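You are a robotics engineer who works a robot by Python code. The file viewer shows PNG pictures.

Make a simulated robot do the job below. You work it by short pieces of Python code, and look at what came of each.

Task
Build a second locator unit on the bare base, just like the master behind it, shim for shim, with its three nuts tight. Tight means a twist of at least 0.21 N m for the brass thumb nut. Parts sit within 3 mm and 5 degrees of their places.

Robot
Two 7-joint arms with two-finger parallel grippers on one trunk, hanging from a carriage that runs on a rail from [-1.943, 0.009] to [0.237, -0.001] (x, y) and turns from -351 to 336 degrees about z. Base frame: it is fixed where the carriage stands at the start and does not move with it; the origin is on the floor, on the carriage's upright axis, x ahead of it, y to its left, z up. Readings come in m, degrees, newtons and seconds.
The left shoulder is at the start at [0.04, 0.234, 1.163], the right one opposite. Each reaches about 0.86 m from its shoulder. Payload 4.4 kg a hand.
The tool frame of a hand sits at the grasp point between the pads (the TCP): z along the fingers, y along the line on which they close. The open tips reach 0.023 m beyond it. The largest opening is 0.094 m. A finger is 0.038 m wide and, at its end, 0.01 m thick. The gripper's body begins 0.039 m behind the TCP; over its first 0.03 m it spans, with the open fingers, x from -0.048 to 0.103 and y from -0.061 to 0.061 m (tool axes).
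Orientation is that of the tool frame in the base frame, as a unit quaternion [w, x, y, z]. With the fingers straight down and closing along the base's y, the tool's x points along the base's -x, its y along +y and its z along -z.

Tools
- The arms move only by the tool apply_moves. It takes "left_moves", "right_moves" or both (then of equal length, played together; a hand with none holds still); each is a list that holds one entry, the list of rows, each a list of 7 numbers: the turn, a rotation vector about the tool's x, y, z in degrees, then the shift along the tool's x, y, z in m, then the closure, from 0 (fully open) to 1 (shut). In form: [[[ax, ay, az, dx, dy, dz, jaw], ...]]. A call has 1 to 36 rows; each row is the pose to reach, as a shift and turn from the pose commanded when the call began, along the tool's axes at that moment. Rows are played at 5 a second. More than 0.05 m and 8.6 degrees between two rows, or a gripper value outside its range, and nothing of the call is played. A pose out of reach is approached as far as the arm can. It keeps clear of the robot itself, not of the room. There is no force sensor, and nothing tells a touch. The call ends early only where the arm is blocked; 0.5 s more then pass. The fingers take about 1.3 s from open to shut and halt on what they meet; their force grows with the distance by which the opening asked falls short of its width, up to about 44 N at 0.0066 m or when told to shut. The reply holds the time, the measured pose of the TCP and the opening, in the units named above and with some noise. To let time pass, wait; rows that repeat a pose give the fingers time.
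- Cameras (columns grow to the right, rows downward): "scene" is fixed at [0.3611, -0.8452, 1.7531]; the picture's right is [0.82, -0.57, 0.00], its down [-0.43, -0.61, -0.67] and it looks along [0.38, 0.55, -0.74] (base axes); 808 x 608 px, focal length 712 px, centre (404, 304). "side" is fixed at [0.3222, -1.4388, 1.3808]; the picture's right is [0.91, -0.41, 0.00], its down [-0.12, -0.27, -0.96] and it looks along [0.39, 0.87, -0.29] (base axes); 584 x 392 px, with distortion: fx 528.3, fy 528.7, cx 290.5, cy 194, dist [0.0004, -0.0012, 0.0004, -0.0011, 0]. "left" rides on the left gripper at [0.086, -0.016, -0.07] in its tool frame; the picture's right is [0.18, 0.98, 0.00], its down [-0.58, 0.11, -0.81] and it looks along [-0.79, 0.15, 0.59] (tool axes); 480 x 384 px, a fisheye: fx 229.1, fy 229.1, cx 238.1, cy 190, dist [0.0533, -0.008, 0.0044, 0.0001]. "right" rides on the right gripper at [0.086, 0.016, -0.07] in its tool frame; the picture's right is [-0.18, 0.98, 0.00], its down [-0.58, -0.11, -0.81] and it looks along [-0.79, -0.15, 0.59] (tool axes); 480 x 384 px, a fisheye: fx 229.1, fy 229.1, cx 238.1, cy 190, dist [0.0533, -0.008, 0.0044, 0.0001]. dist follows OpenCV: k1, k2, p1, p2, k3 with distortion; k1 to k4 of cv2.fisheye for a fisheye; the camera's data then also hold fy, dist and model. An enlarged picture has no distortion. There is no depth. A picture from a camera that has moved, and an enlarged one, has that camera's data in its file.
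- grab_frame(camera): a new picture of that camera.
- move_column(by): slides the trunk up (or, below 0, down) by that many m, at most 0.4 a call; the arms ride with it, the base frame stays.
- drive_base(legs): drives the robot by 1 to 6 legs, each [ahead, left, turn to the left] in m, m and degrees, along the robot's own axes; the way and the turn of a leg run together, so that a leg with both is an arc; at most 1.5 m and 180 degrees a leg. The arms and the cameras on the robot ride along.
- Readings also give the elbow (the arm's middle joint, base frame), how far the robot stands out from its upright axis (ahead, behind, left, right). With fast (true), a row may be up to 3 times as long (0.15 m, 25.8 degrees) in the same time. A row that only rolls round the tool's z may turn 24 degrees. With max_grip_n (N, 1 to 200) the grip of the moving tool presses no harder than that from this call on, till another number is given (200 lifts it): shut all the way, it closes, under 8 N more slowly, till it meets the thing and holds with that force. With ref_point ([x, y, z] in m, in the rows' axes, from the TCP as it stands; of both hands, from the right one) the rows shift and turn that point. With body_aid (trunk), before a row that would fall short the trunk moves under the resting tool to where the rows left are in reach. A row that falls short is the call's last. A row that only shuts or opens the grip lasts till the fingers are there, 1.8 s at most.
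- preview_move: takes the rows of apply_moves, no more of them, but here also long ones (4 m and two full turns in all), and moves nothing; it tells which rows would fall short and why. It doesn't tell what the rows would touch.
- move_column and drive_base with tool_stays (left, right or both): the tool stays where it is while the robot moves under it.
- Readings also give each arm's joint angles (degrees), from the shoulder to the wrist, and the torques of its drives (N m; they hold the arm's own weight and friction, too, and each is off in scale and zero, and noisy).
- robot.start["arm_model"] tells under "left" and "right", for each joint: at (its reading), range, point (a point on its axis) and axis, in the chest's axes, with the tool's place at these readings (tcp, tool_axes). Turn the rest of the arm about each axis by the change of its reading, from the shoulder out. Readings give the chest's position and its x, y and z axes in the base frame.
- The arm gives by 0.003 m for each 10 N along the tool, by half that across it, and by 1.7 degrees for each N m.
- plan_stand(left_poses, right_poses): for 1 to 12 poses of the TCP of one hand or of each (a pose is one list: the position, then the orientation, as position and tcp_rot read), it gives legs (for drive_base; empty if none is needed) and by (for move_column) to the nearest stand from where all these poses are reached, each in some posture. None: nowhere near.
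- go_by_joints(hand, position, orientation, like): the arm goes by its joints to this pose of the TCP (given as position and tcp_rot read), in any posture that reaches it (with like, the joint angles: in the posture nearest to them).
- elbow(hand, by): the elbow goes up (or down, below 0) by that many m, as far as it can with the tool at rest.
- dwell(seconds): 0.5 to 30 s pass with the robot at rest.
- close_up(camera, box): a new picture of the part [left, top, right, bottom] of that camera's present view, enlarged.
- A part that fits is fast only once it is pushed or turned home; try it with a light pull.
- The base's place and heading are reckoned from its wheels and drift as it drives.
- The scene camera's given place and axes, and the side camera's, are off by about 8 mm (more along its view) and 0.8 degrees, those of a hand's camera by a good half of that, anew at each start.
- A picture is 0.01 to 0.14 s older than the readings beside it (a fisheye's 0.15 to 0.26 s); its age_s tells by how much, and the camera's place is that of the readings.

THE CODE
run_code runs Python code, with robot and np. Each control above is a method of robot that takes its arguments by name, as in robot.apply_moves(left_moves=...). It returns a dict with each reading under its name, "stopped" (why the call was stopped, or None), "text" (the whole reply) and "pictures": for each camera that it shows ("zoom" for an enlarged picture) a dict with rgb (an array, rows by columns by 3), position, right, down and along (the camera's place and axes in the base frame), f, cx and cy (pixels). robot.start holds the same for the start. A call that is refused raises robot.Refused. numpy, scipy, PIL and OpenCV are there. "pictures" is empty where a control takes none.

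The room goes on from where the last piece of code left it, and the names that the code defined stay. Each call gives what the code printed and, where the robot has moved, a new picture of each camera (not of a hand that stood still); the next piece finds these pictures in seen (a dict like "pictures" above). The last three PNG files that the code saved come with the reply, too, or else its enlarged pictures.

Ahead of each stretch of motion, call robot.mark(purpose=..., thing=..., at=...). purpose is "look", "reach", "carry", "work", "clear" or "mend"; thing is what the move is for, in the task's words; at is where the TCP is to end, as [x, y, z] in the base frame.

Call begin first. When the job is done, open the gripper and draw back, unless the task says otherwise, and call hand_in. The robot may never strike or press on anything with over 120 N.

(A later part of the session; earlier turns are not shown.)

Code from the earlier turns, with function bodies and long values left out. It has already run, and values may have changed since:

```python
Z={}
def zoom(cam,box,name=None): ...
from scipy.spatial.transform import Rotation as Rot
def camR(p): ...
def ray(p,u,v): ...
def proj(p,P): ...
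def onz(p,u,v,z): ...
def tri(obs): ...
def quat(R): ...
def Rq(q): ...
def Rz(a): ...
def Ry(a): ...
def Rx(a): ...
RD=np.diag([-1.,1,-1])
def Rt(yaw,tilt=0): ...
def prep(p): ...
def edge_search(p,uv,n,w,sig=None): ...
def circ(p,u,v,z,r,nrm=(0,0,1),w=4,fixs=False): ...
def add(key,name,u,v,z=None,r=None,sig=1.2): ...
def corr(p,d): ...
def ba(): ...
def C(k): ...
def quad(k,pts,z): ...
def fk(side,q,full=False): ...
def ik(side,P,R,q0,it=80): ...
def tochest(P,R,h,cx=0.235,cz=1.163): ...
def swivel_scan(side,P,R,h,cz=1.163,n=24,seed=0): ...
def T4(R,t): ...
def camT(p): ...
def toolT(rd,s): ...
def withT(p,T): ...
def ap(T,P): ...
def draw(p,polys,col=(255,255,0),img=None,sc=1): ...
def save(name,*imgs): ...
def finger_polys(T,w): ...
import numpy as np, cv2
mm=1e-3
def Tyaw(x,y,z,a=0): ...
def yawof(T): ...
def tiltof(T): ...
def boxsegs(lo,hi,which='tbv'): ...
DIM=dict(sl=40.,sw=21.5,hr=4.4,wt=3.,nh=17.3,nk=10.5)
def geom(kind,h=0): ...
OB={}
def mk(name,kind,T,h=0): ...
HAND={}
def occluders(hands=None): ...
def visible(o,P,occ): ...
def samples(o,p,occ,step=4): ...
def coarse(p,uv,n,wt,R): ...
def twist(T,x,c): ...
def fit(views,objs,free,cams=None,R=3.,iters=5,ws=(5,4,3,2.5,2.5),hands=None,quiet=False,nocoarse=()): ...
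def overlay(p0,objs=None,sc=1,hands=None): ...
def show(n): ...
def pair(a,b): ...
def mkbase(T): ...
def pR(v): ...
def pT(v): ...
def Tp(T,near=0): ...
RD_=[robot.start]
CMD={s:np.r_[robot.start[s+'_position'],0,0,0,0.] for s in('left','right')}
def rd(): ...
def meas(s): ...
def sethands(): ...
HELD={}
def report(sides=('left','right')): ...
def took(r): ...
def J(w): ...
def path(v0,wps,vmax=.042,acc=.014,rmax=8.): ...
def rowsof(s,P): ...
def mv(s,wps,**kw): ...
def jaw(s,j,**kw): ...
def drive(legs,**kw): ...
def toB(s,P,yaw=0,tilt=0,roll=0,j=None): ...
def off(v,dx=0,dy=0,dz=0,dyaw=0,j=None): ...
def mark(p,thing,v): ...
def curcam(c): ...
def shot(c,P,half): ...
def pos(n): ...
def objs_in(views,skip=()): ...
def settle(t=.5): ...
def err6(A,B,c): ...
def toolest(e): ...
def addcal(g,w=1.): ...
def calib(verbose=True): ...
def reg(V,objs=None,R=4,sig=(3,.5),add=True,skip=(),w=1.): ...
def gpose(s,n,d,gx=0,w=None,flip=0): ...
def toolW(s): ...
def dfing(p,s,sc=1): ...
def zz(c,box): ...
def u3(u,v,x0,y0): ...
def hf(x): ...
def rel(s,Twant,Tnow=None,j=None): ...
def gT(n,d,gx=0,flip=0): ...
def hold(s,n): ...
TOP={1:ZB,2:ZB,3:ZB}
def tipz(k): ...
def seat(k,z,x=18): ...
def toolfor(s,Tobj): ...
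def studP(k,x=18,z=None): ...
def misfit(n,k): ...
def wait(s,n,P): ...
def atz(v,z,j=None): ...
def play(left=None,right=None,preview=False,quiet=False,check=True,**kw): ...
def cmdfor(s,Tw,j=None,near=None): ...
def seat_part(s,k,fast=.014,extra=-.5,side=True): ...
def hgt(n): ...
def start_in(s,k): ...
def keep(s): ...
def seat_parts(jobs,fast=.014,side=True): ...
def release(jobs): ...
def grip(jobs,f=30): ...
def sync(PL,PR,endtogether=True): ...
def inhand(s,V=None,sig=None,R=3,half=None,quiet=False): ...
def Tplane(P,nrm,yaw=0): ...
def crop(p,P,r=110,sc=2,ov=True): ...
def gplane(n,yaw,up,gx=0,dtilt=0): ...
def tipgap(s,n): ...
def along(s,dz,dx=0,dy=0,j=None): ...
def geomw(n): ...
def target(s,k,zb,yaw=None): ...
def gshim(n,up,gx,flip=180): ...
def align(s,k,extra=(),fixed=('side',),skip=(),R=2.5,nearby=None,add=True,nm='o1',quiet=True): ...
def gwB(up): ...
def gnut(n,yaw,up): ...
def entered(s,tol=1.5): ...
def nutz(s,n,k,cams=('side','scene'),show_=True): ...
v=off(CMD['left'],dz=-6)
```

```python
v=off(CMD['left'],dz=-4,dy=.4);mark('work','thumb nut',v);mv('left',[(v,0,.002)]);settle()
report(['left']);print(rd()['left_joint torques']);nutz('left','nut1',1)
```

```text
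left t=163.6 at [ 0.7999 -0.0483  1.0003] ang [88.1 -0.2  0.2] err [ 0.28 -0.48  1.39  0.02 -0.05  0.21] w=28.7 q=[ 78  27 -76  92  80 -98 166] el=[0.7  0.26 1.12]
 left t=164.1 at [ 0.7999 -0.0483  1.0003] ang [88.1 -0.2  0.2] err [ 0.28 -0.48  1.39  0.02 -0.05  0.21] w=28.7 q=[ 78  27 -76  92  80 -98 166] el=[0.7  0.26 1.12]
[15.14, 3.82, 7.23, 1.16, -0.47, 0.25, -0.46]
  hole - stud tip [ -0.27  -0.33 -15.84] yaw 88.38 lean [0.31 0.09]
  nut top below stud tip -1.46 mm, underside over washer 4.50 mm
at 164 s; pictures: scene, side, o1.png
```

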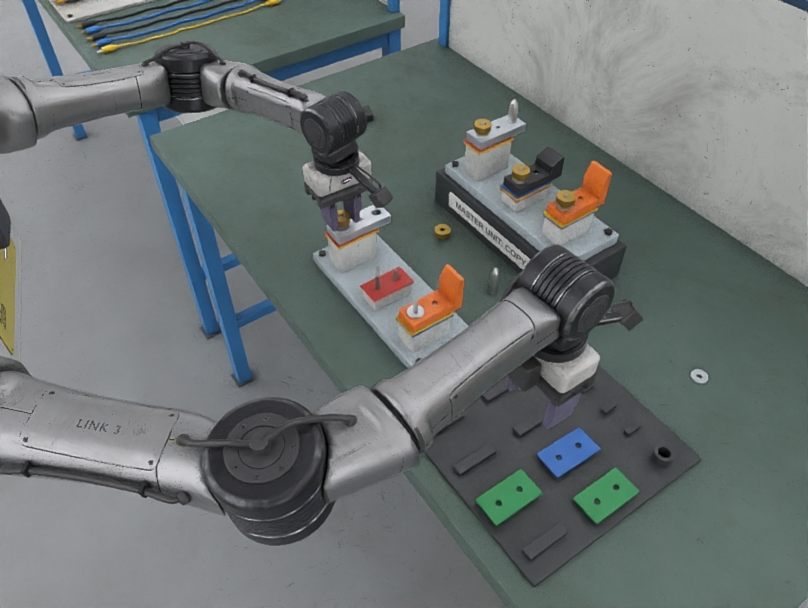

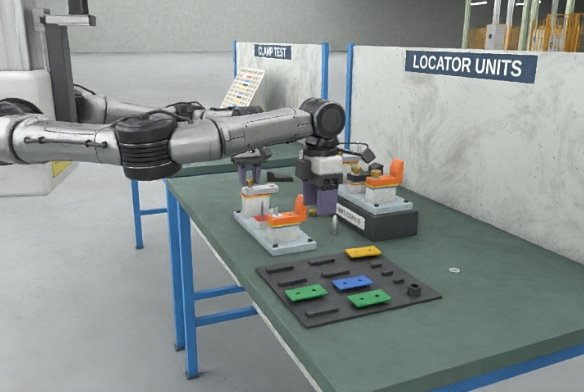

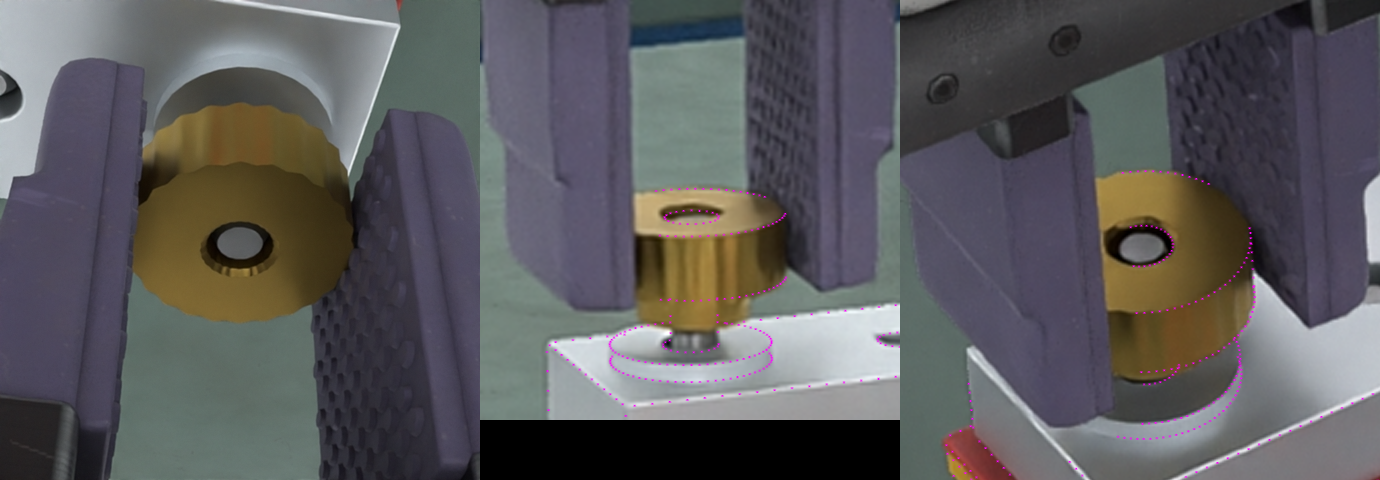

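```python
def spin(s,ang,dz=0,about=None,step=22.,j=None):
    """rows of a roll by ang (deg, + is counter-clockwise from above) about the point `about` (tool axes)"""
    v0=CMD[s].copy();a=np.zeros(3) if about is None else np.array([about[0],about[1],0.]);c=v0[:3]+pR(v0)@a
    w=[];tot=0;n=int(np.ceil(abs(ang)/step))
    prof=np.ones(n+1) if n<4 else np.r_[.45,np.ones(n-1),.55]
    f=np.cumsum(prof)/prof.sum();P=[]
    for t in f:
        v=v0.copy();v[3]+=ang*t;v[:3]=c-pR(v)@a+[0,0,dz*mm*t]
        if j is not None: v[6]=j
        P.append(v)
    return np.array(P)
mark('work','thumb nut',CMD['left'])
try:
    play(left=spin('left',-330,dz=-1.5,about=HELD['left'][1][:3,3]))
except robot.Refused as e: print('refused',e)
else:
    print(rd()['left_joint torques']);nutz('left','nut1',1)
```

```text
Traceback (most recent call last):
  File "code80", line 15, in <module>
    play(left=spin('left',-330,dz=-1.5,about=HELD['left'][1][:3,3]))
    ~~~~^^^^^^^^^^^^^^^^^^^^^^^^^^^^^^^^^^^^^^^^^^^^^^^^^^^^^^^^^^^^
  File "code38", line 13, in play
    if 'every row is in reach' not in t: raise RuntimeError(t)
                                         ^^^^^^^^^^^^^^^^^^^^^
RuntimeError: left hand would fall short: row 9, 10, 11, 12, 13, 14, 15, 16 (row 9: joint 3, 7 at its end (1 is at the shoulder); short by 0.001 m and 152.0 degrees; another posture of the arm reaches the last pose; with body_aid the robot looks for a place from which the rows are in reach)
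at 164 s; pictures: scene, side
```

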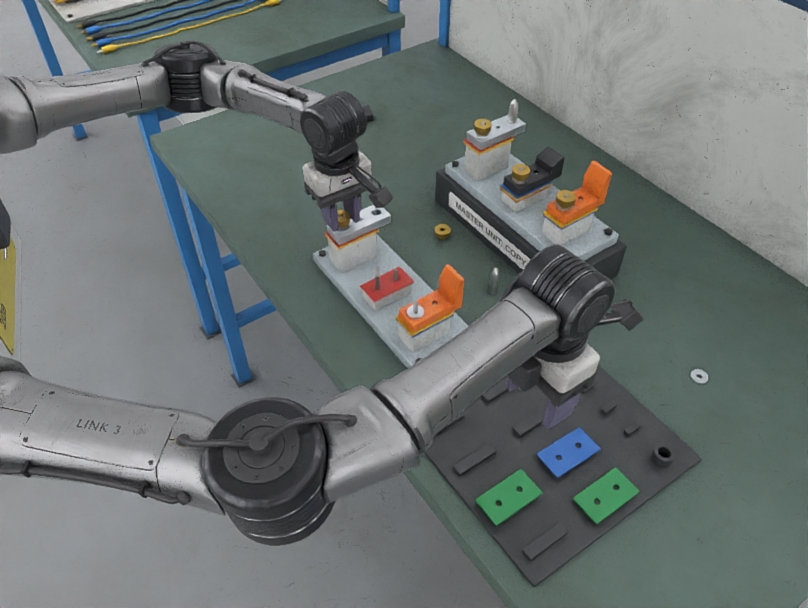

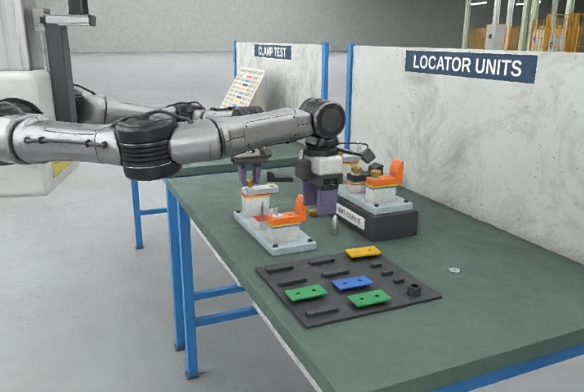

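```python
def rowsof(s,P):
    Ti=np.linalg.inv(pT(CMD[s]));o=[];prev=np.zeros(3)
    for v in P:
        T=Ti@pT(v);r=np.degrees(Rot.from_matrix(T[:3,:3]).as_rotvec());a=np.linalg.norm(r)
        if a>1e-6: r=min((r/a*(a+360*k) for k in(-1,0,1)),key=lambda q:np.linalg.norm(q-prev))
        prev=r;o.append([float(a) for a in np.r_[r,T[:3,3],np.clip(v[6],0,1)]])
    return o
P=spin('left',-330,dz=-1.5,about=HELD['left'][1][:3,3]);print(np.round(rowsof('left',P),4)[[0,1,7,8,9,-1]])
try:
    play(left=P)
except robot.Refused as e: print('refused',e)
else:
    print(rd()['left_joint torques']);nutz('left','nut1',1)
```

```text
[[ -0.0347  -0.0043   9.8999   0.0001  -0.0001   0.       1.    ]
 [ -0.1118  -0.0139  31.8998   0.0003  -0.0003   0.0001   1.    ]
 [ -0.5744  -0.0714 163.899    0.0013   0.0005   0.0007   1.    ]
 [ -0.6514  -0.081  185.8988   0.0012   0.0007   0.0008   1.    ]
 [ -0.7285  -0.0906 207.8987   0.001    0.0009   0.0009   1.    ]
 [ -1.1564  -0.1438 329.9979  -0.0001   0.0003   0.0015   1.    ]]
 left t=167.7 at [ 0.7994 -0.048   0.9974] ang [-241.8   -0.1   -0.1] err [ 0.12 -0.28 -0.01  0.11  0.1  -0.08] w=28.5 q=[  86   28  -88   92   87  -90 -163] el=[0.71 0.27 1.16]
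[14.47, 3.55, 8.27, -1.07, -0.48, 0.26, -0.46]
  hole - stud tip [ -0.1   -0.25 -17.3 ] yaw 118.48 lean [-0.07  0.59]
  nut top below stud tip -0.00 mm, underside over washer 3.03 mm
at 168 s; pictures: scene, left, side, o1.png
```

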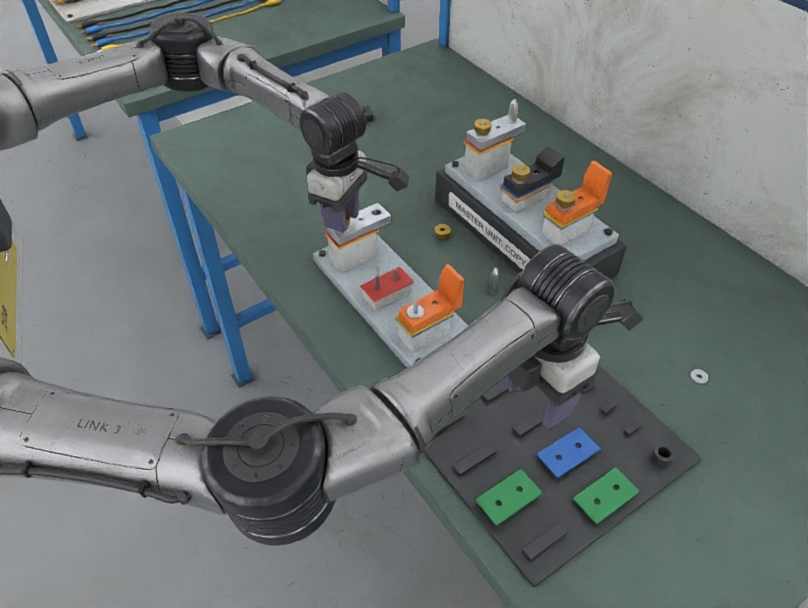

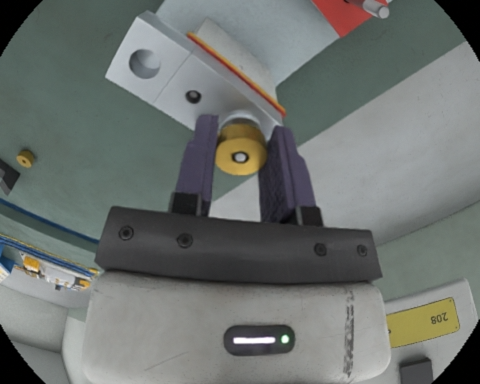

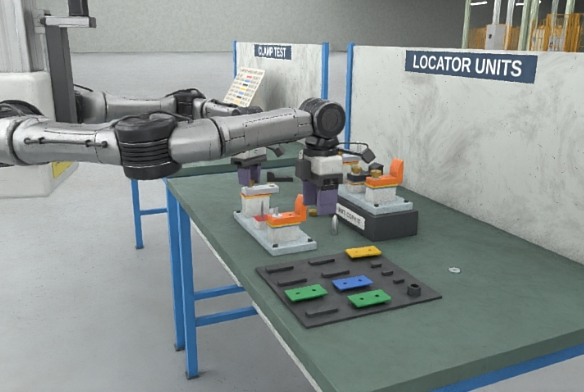

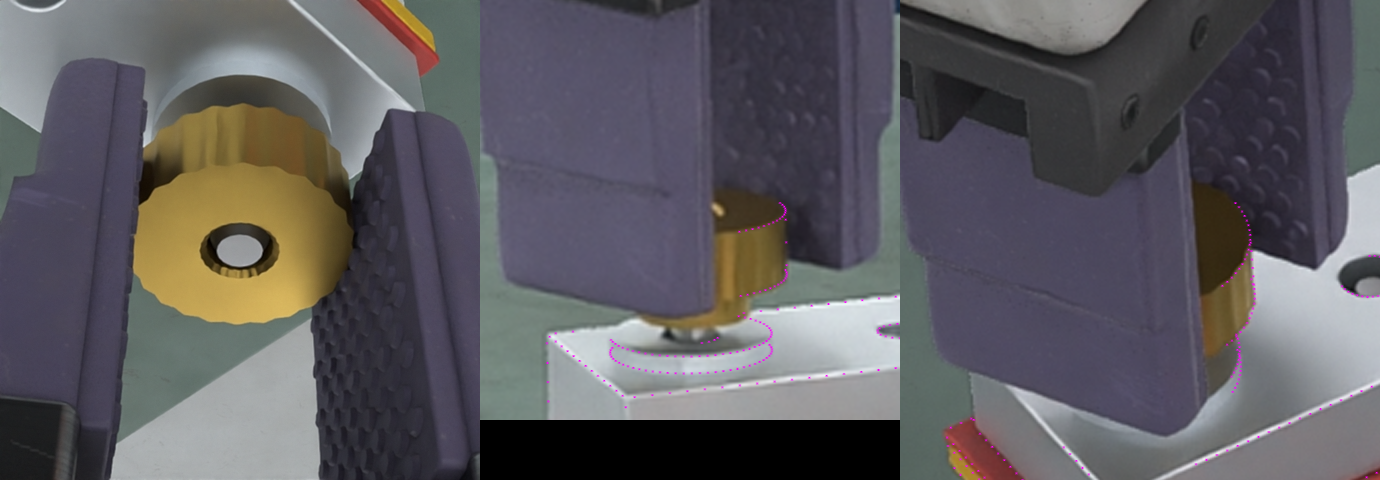

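```python
def regrip_back(s,ang,w=38,dz=0,to=None):
    n=HELD[s][0];a=HELD[s][1][:3,3]
    play(**{s:[off(CMD[s],j=J(w))]},quiet=True);Tn=OB[n]['T'].copy();del HELD[s];OB[n]['T']=Tn
    P=spin(s,ang,dz=dz,step=23.5)
    if to is not None:
        for i,t in enumerate(np.linspace(0,1,len(P)+1)[1:]): P[i,:2]+=t*(np.array(to)-CMD[s][:2])
    play(**{s:P});return n
c=CMD['left'][:3]+pR(CMD['left'])@np.r_[HELD['left'][1][:2,3],0]
Tn=OB['nut1']['T'].copy()
mark('work','thumb nut',CMD['left']);regrip_back('left',330,to=c[:2]);OB['nut1']['T']=Tyaw(*Tn[:3,3])
print(rd()['left_joint torques']);nutz('left','nut1',1)
```

```text
left t=172.0 at [ 0.7996 -0.0492  0.9965] ang [88.2  0.1 -0.1] err [ 0.33 -0.8  -0.91  0.18  0.28 -0.1 ] w=37.7 q=[ 78  27 -77  91  80 -98 166] el=[0.7  0.26 1.12]
[16.48, 1.62, 9.09, 2.13, -0.29, 0.13, -0.45]
  hole - stud tip [ -0.24  -0.33 -17.03] yaw 0.31 lean [0.06 0.23]
  nut top below stud tip -0.27 mm, underside over washer 3.31 mm
at 172 s; pictures: scene, left, side, o1.png
```

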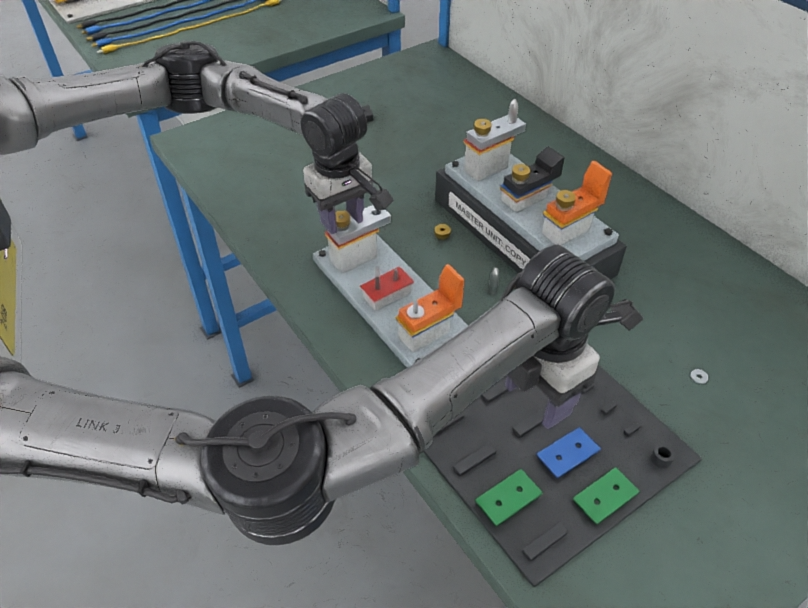

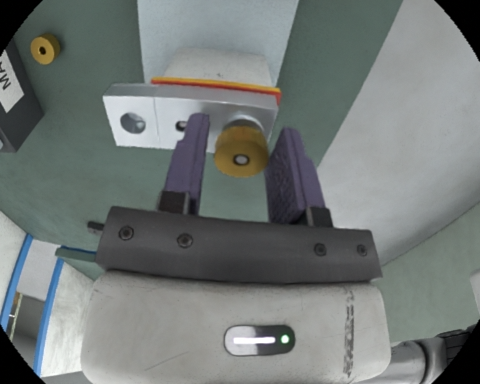

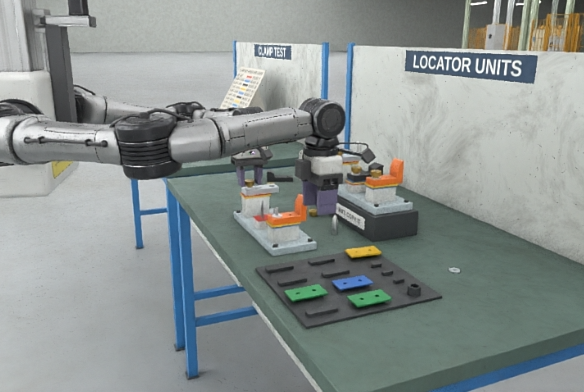

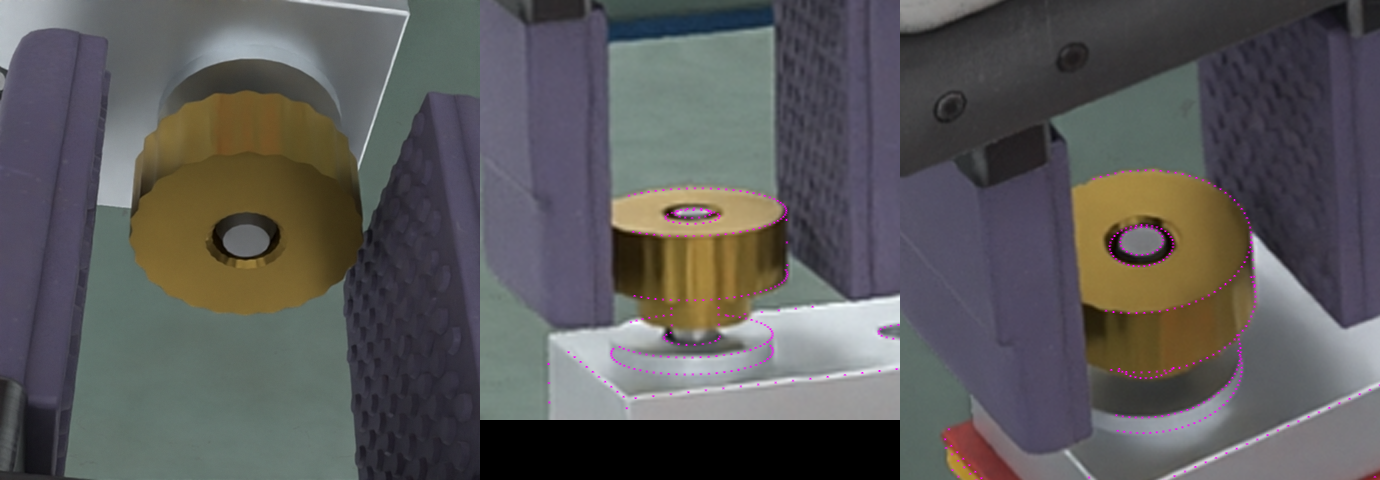

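```python
def close_on(s,n,f):
    play(**{s:[off(CMD[s],j=1)]},max_grip_n=f,quiet=True);HELD[s]=(n,T4(RD,[0,0,0])@Tyaw(0,0,-.012))
def tq(s): return rd()[s+'_joint torques'][6]
for i in range(2):
    close_on('left','nut1',18);t0=tq('left');play(left=spin('left',-330,dz=-1.15));print('  torque',t0,'->',tq('left'))
    z=pos('nut1')[2];regrip_back('left',330)
OB['nut1']['T']=Tyaw(*studP(1,0)[:2],TOP[1]+.0183);nutz('left','nut1',1)
```

```text
left t=176.8 at [ 0.7996 -0.0486  0.9941] ang [-242.3   -0.1    0.2] err [ 0.33 -0.2  -2.16 -0.3   0.08  0.17] w=28.5 q=[  86   28  -88   92   87  -90 -163] el=[0.71 0.27 1.16]
  torque -0.4 -> -0.39
 left t=181.3 at [ 0.7992 -0.0488  0.9965] ang [88.4  0.2  0.2] err [-0.07 -0.4   0.24  0.34  0.36  0.14] w=37.8 q=[ 80  27 -78  91  81 -98 166] el=[0.7  0.26 1.12]
 left t=185.8 at [ 0.7995 -0.0487  0.9954] ang [-242.3   -0.    -0.2] err [ 0.23 -0.3   0.29 -0.3   0.16 -0.18] w=28.5 q=[  86   28  -88   92   86  -90 -163] el=[0.71 0.26 1.16]
  torque -0.27 -> -0.31
 left t=190.4 at [ 0.8004 -0.0496  0.9939] ang [88.1 -0.2  0.3] err [ 1.13 -1.2  -1.21  0.02  0.03  0.3 ] w=37.6 q=[ 79  27 -78  91  81 -97 166] el=[0.7  0.26 1.12]
  hole - stud tip [ -0.17  -0.17 -19.44] yaw 0.31 lean [0.05 0.18]
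  nut top below stud tip 2.14 mm, underside over washer 0.89 mm
at 190 s; pictures: scene, side, o1.png
```

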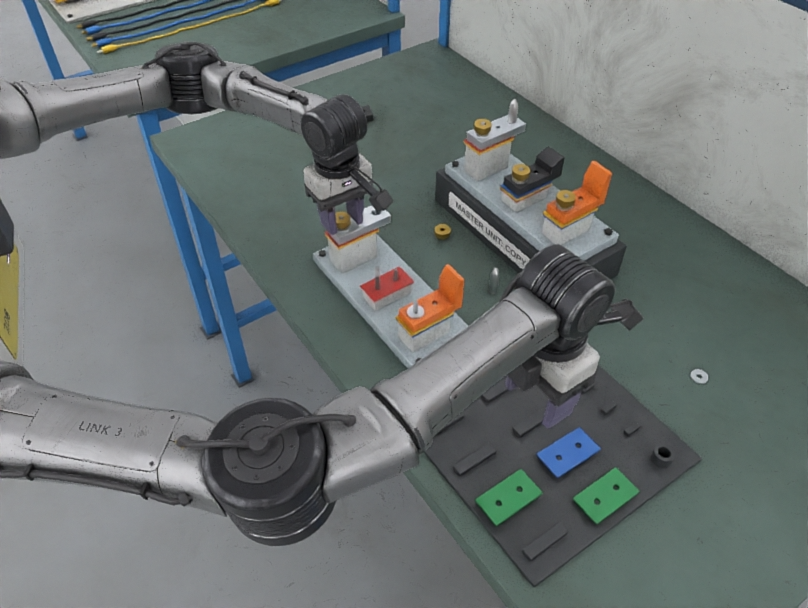

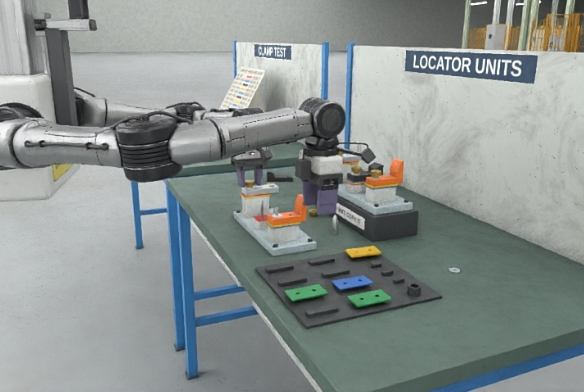

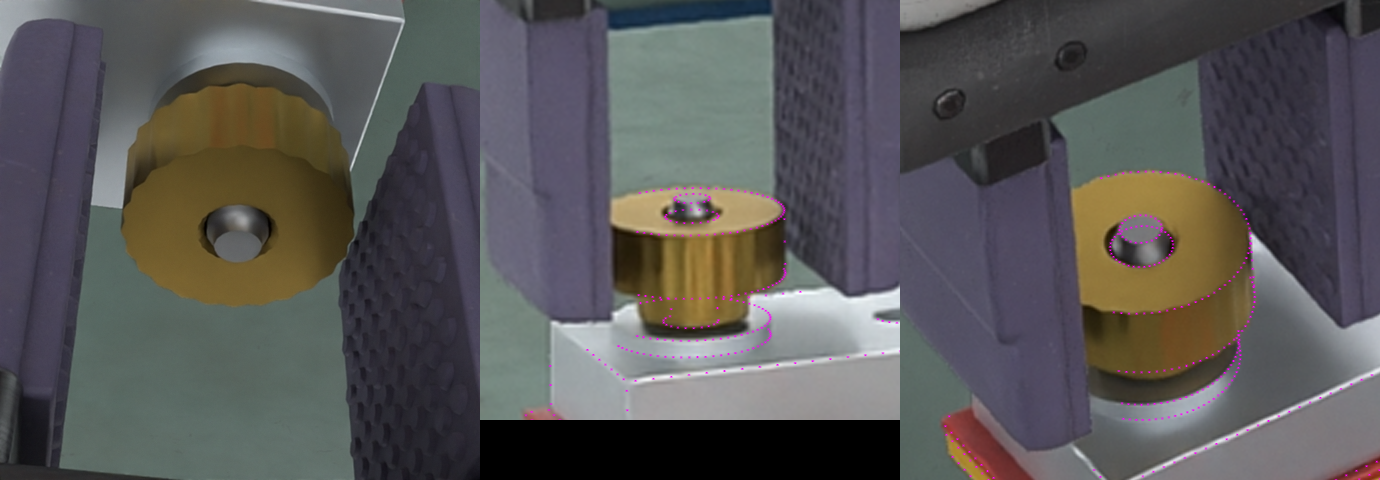

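```python
close_on('left','nut1',20);print(tq('left'))
tot=0
for a in (170,40,40,40,40):
    play(left=spin('left',-a,dz=-a/360*1.0),quiet=True);tot+=a
    print(tot,'torque',tq('left'),'yaw err %.2f'%(meas('left')[3]-CMD['left'][3]),'w',rd()['left_gripper_width'],rd()['left_joint angles'][6])
    if abs(tq('left')+.38)>.4: break
nutz('left','nut1',1)
```

```text
-0.28
170 torque -0.45 yaw err -0.01 w 0.0289 -3.2
210 torque -0.43 yaw err -0.40 w 0.0289 -43.5
250 torque -0.39 yaw err 0.02 w 0.0289 -83.1
290 torque -0.33 yaw err 0.06 w 0.0289 -123.0
330 torque -0.35 yaw err -0.04 w 0.0289 -163.1
  hole - stud tip [ -0.2   -0.4  -20.64] yaw 118.27 lean [-0.29  0.58]
  nut top below stud tip 3.34 mm, underside over washer -0.30 mm
at 198 s; pictures: scene, left, side, o1.png
```

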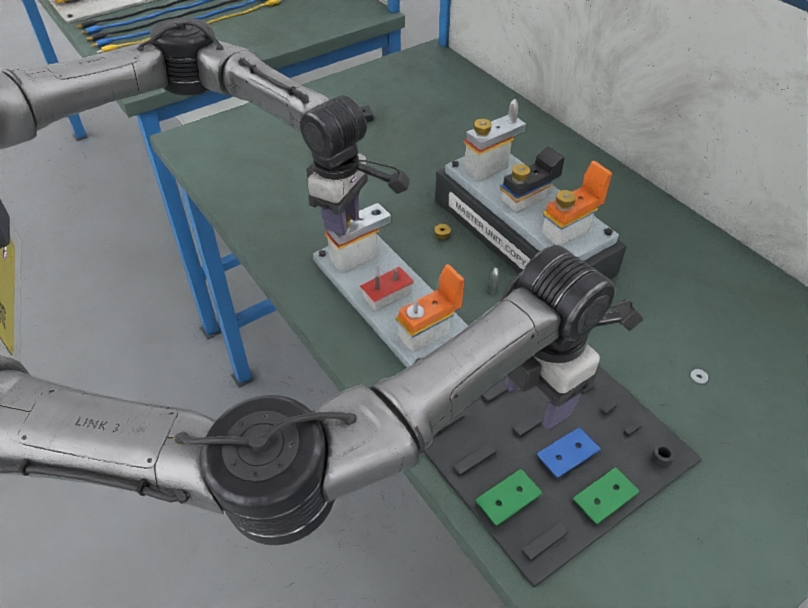

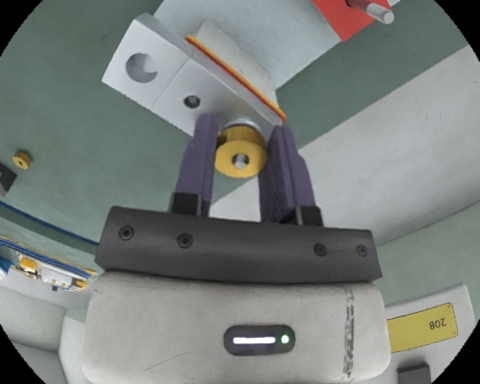

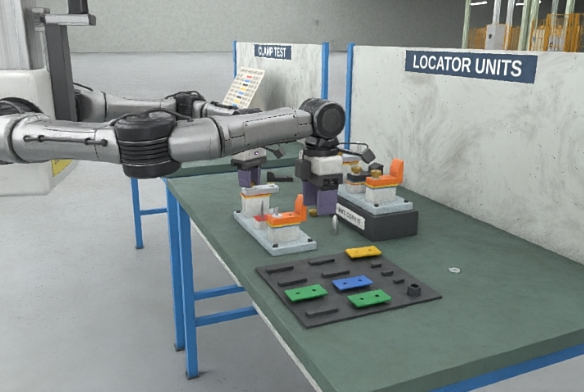

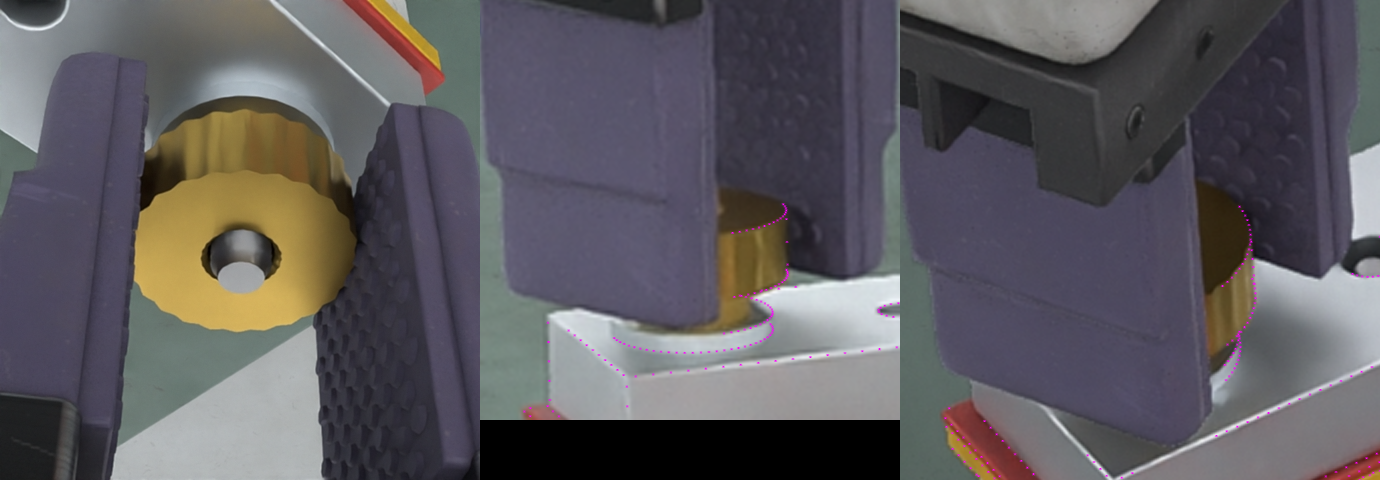

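```python
Hs=dict(HAND)
for tip,ks in(([1.0928,-.0499,1.0526],('m1','s1')),([1.0926,-.1546,1.0205],('m2','s2')),([1.0918,-.2603,1.0338],('m3','s2'))):
    mk('mn','nut',Tyaw(tip[0],tip[1],tip[2]-.0035));OB['mn']['circ']=OB['nut1']['circ'];OB['mn']['cyl']=OB['nut1']['cyl'];OB['mn']['disc']=OB['nut1']['disc']
    fit([Z[k] for k in ks],['mn'],{'mn':(1,1,2,0,0,0)},R=1.5,quiet=True,hands={});print('master nut top below tip',((np.array(tip)-pos('mn'))*1000).round(2))
del OB['mn']
regrip_back('left',330);close_on('left','nut1',20);print(tq('left'));tot=0
for a in (30,30,30,40,40,40,40,40,40):
    play(left=spin('left',-a,dz=-a/360*.5),quiet=True);tot+=a
    print(tot,'torque',tq('left'),'yaw err %.2f'%(meas('left')[3]-CMD['left'][3]),'w',rd()['left_gripper_width'],rd()['left_joint angles'][6])
    if abs(tq('left')+.38)>.4: break
nutz('left','nut1',1)
```

```text
master nut top below tip [-0.43 -0.31  2.32]
master nut top below tip [-0.17  0.38  2.16]
master nut top below tip [-0.39 -0.05  2.47]
 left t=202.9 at [ 0.7984 -0.0488  0.9934] ang [87.9 -0.   0.2] err [-0.87 -0.4  -0.79 -0.14  0.2   0.14] w=37.8 q=[  73   26  -71   91   75 -102  165] el=[0.7  0.26 1.1 ]
-0.26
30 torque -0.35 yaw err -0.30 w 0.0286 135.1
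60 torque -0.57 yaw err -0.38 w 0.0286 105.5
90 torque -0.53 yaw err -0.10 w 0.0286 75.9
130 torque -0.53 yaw err 0.23 w 0.0286 36.4
170 torque -0.7 yaw err 0.24 w 0.0286 -3.3
210 torque -0.76 yaw err 0.27 w 0.0289 -43.3
250 torque -0.78 yaw err 0.27 w 0.0294 -83.1
290 torque -0.51 yaw err -0.05 w 0.0295 -123.2
330 torque -0.24 yaw err 0.11 w 0.0284 -163.1
  hole - stud tip [ -0.02  -0.26 -21.28] yaw 118.43 lean [-0.47  0.54]
  nut top below stud tip 3.98 mm, underside over washer -0.95 mm
at 213 s; pictures: scene, side, o1.png
```

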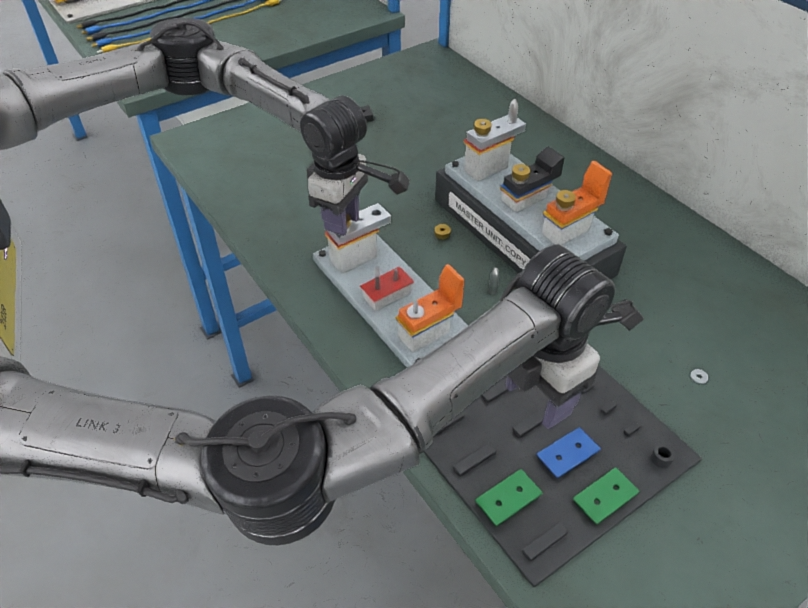

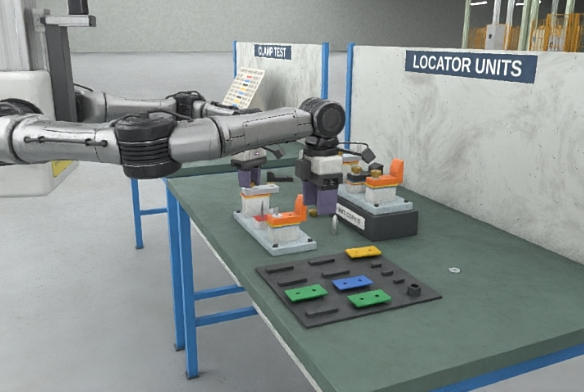

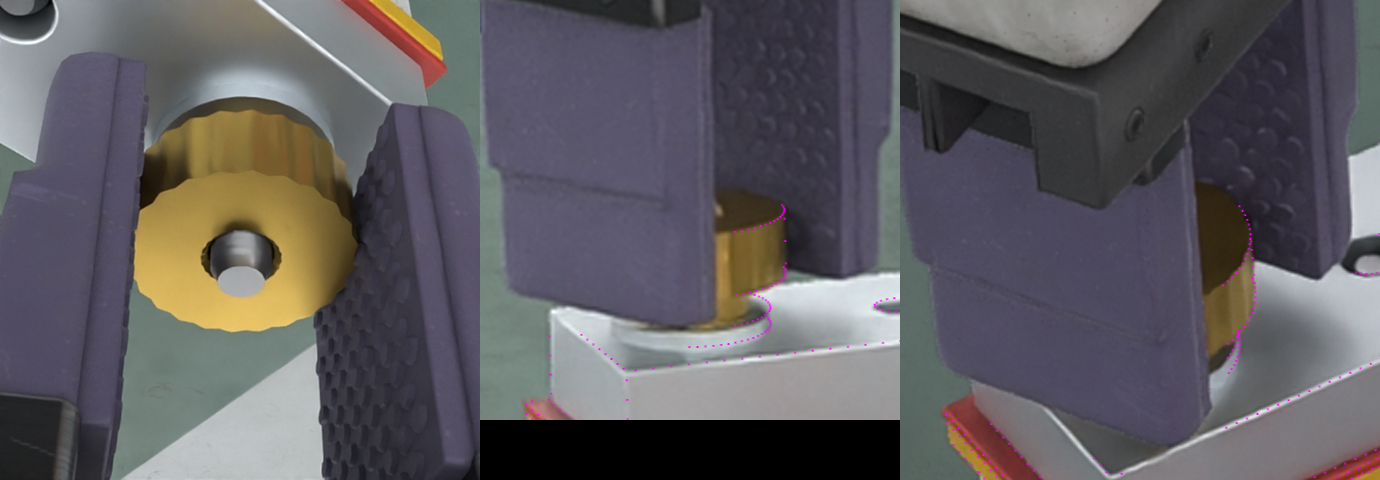

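```python
play(left=spin('left',-7,step=3.5),quiet=True);a=[tq('left')];print(rd()['left_gripper_width'],meas('left')[3]-CMD['left'][3])
settle();a.append(tq('left'));print(a,rd()['left_gripper_width'],rd()['left_joint angles'][6])
print('left j7 torque history',[r['left_joint torques'][6] for r in RD_[:20]],np.mean([r['left_joint torques'][6] for r in RD_[:70]]),np.std([r['left_joint torques'][6] for r in RD_[:70]]))
print('right',np.mean([r['right_joint torques'][6] for r in RD_]),np.std([r['right_joint torques'][6] for r in RD_]))
```

```text
0.029 0.31118490549999933
[-0.72, -0.67] 0.0289 -170.0
left j7 torque history [-0.34, -0.36, -0.34, -0.38, -0.38, -0.52, -0.35, -0.38, -0.35, -0.36, -0.25, -0.38, -0.32, -0.32, -0.41, -0.25, -0.61, -0.29, -0.37, -0.39] -0.3594285714285714 0.08197361447068047
right -0.11703125000000002 0.02974788267150286
at 214 s; pictures: scene, left, side
```

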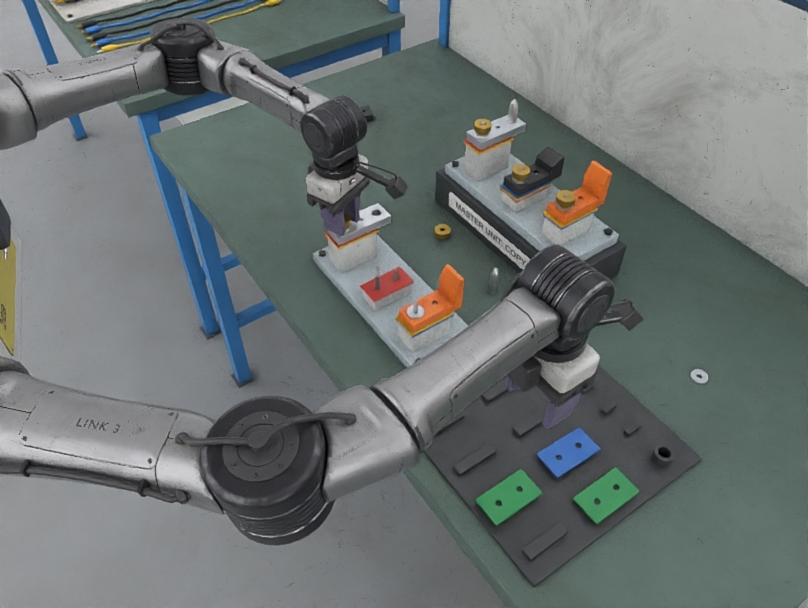

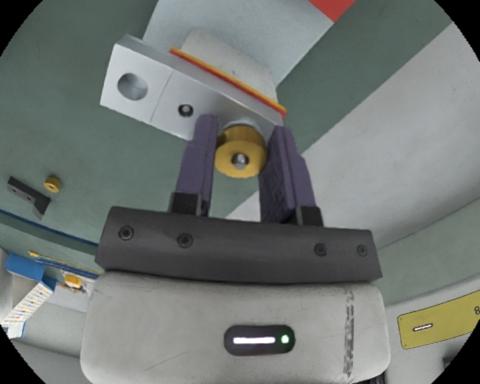

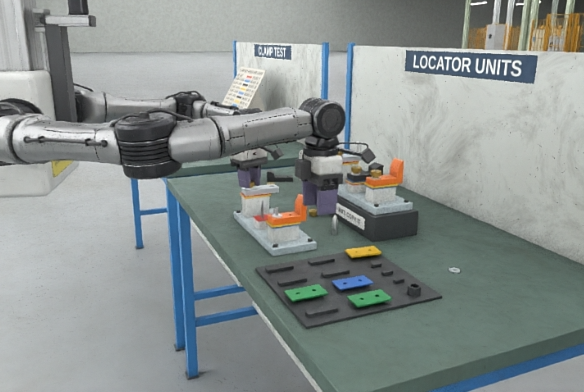

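```python
mark('clear','thumb nut',off(CMD['left'],dz=40));play(left=[off(CMD['left'],j=J(42))],quiet=True);del HELD['left']
OB['nut1']['T']=Tyaw(*studP(1,0)[:2],tipz(1)-.004)
c0=CMD['left'];gl=cmdfor('left',gnut('nut2',-40,-10.3),J(42),near=-40);gl[4:6]=c0[4:6]
def fastpath(c0,wps): return path(c0,wps,rmax=21.)
PL=fastpath(c0,[(off(c0,dz=45,dyaw=20),.02),(np.r_[gl[:2],1.02,-60,gl[4:]],.08),(off(gl,dz=25),0,.025),(gl,0,.007)])
print(len(PL),np.abs(np.diff(PL[:,3])).max())
mark('reach','thumb nut',gl)
try: play(left=PL)
except robot.Refused as e: print('refused',e)
else:
    play(left=[off(CMD['left'],j=1)],max_grip_n=20);hold('left','nut2')
    A=inhand('left',R=3,sig=(2,2,.7,1,1,0));save('o1',overlay(A[0]))
```

```text
20 18.861801088769155
refused row 2 steps farther than a row can; nothing moved
at 215 s; pictures: scene, left, side
```

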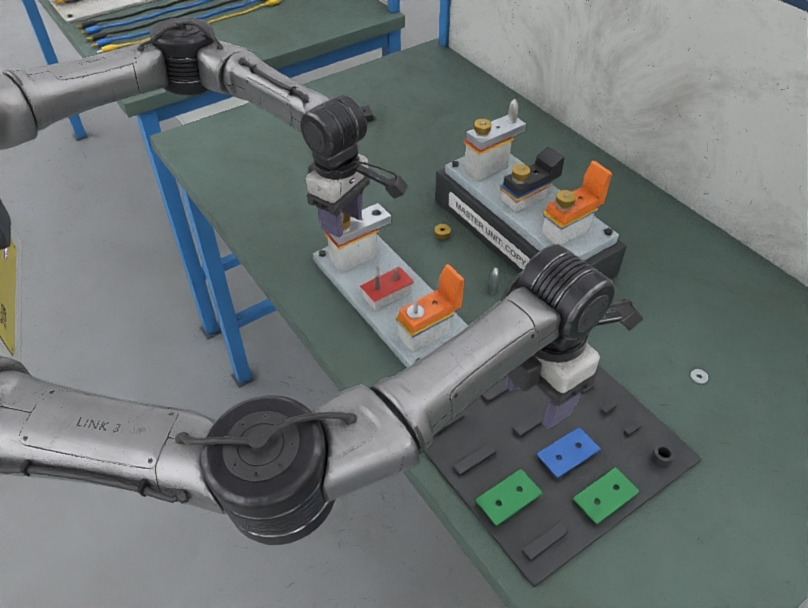

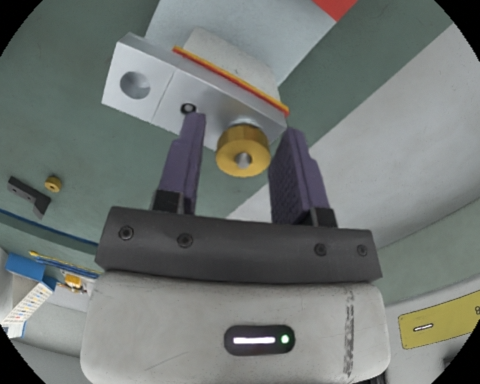

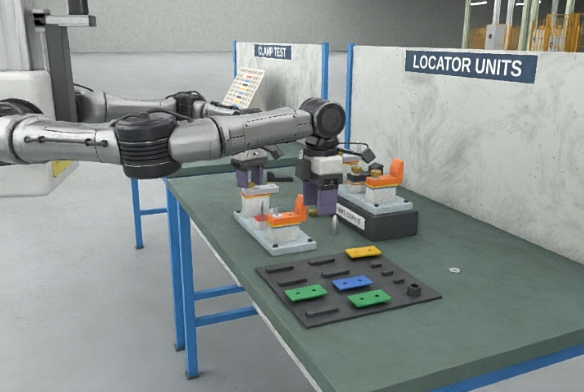

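```python
c0=CMD['left'];gl=cmdfor('left',gnut('nut2',-75,-10.3),J(42),near=-75)
PL=path(c0,[(off(c0,dz=45,dyaw=22),.02),(np.r_[gl[:2],1.02,-122,gl[4:]],.08),(off(gl,dz=25,dyaw=-5),.01,.04),(gl,0,.007)])
mark('reach','thumb nut',gl);play(left=PL)
play(left=[off(CMD['left'],j=1)],max_grip_n=20);hold('left','nut2')
A=inhand('left',R=3,sig=(2,2,.7,1,1,0));save('o1',overlay(A[0]),shot('side',pos('nut1'),.01)['rgb'])
```

```text
left t=221.2 at [0.9891 0.2678 0.8903] ang [-74.8  -0.5   0.1] err [ 1.15  0.54  1.36  0.17 -0.57  0.12] w=42.0 q=[ 74  40 -82  45  83 -80 -55] el=[0.68 0.34 1.11]
 left t=222.5 at [0.9885 0.2683 0.8884] ang [-74.8  -0.4  -0. ] err [ 0.55  1.04 -0.54  0.17 -0.5   0.03] w=29.3 q=[ 74  40 -82  45  83 -80 -55] el=[0.68 0.34 1.11]
  left/nut2 n182 53%
   nut2 d [0.97 0.55 0.58 0.79 0.16 0.  ] sd [0.08 0.15 0.17 0.21 0.24 0.  ]
  in hand (ahead, left, up from TCP) [  0.68   0.27 -11.57] yaw 74.83 lean [ 0.3  -0.02]
at 223 s; pictures: scene, left, side, o1.png
```

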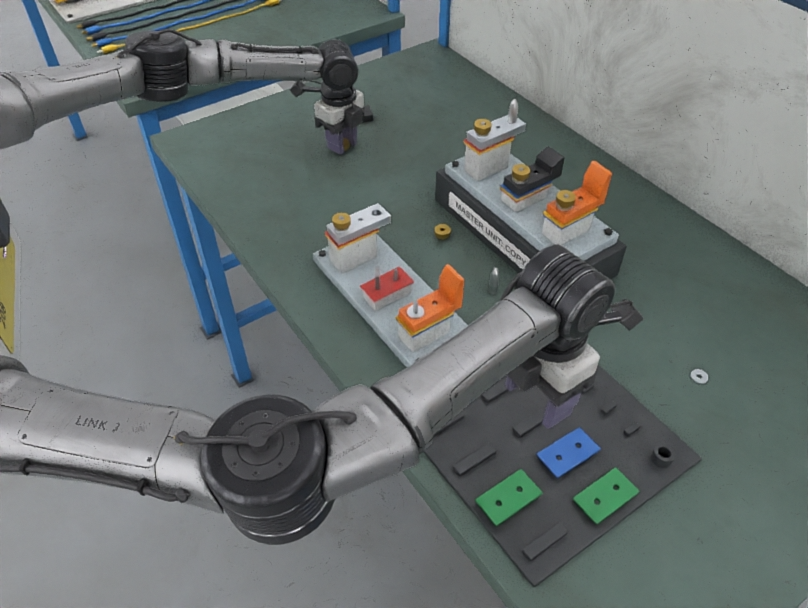

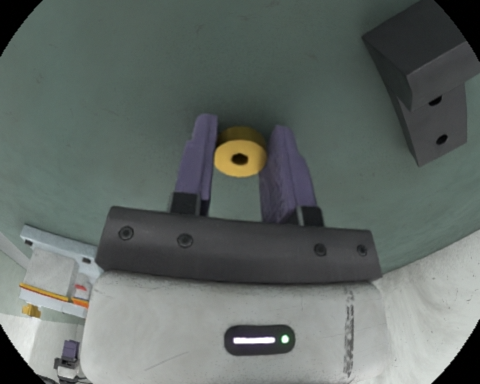

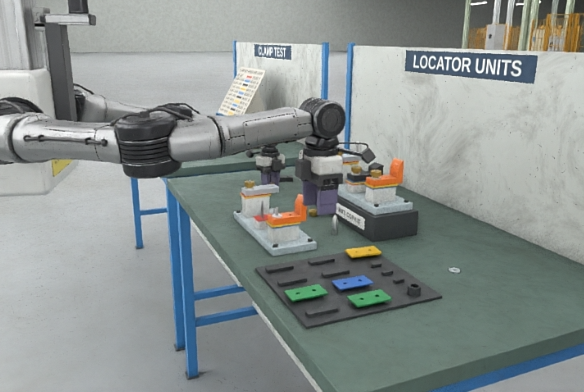

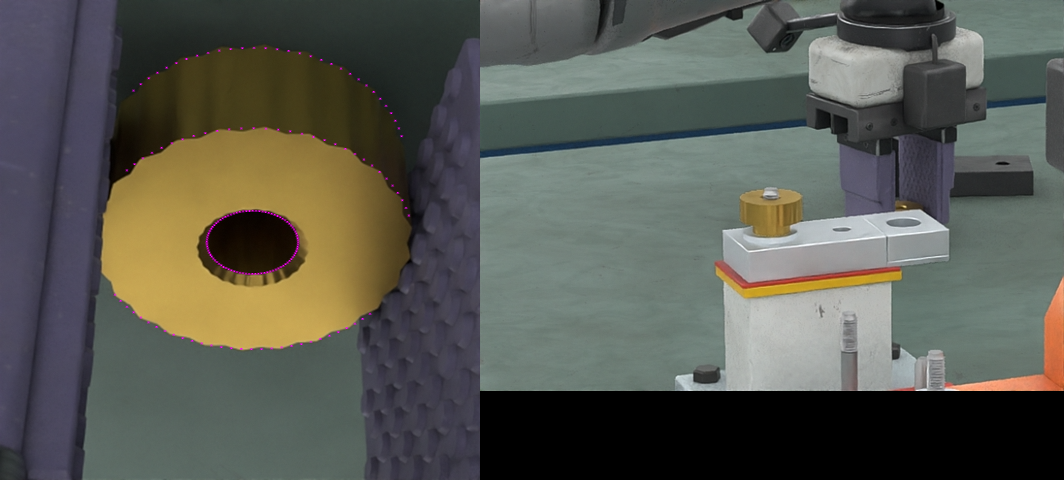

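```python
HELD['left']=('nut2',T4(RD,[0,0,0])@Tyaw(.0009,.0003,-.0118))
hl=cmdfor('left',target('left',3,tipz(3)+.005,95),near=95);print(hl)
c0=CMD['left'];PL=path(c0,[(off(atz(c0,1.05),dyaw=30),.1),(off(atz(hl,1.05),dyaw=-4),.035),(hl,0,.009)])
mark('carry','thumb nut onto the near stud',hl);play(left=PL);settle()
_=align('left',3,nearby=(3,),fixed=('side',),extra=[(ap(OB['orange']['T'],[.04,0,0]),.04),(pos('pin'),.04)])
```

```text
[ 0.7986 -0.2592  1.0016 95.0379 -0.097   0.0371  1.    ]
 left t=228.2 at [ 0.7985 -0.2593  1.0013] ang [94.9  0.   0.2] err [-0.12 -0.07 -0.34 -0.09  0.1   0.12] w=29.3 q=[ 83  -8 -81  49  78 -92 166] el=[0.66 0.04 1.16]
  in hand (ahead, left, up from TCP) [  0.57   0.23 -11.42] yaw -0.00 lean [ 0.32 -0.08]
  hole - stud tip [0.09 0.07 4.86] yaw 95.14 lean [0.18 0.41]
  hole - stud tip [0.04 0.4  4.34] yaw 95.14 lean [0.16 0.03]
  nut2 from the tips (ahead,left,up) [ 0.88  0.29 11.25] lean [ 0.14 -0.08]
  camera against reading [ 0.25  0.18 -0.57 -0.01  0.03 -0.12]
at 229 s; pictures: scene, left, side, o1.png
```

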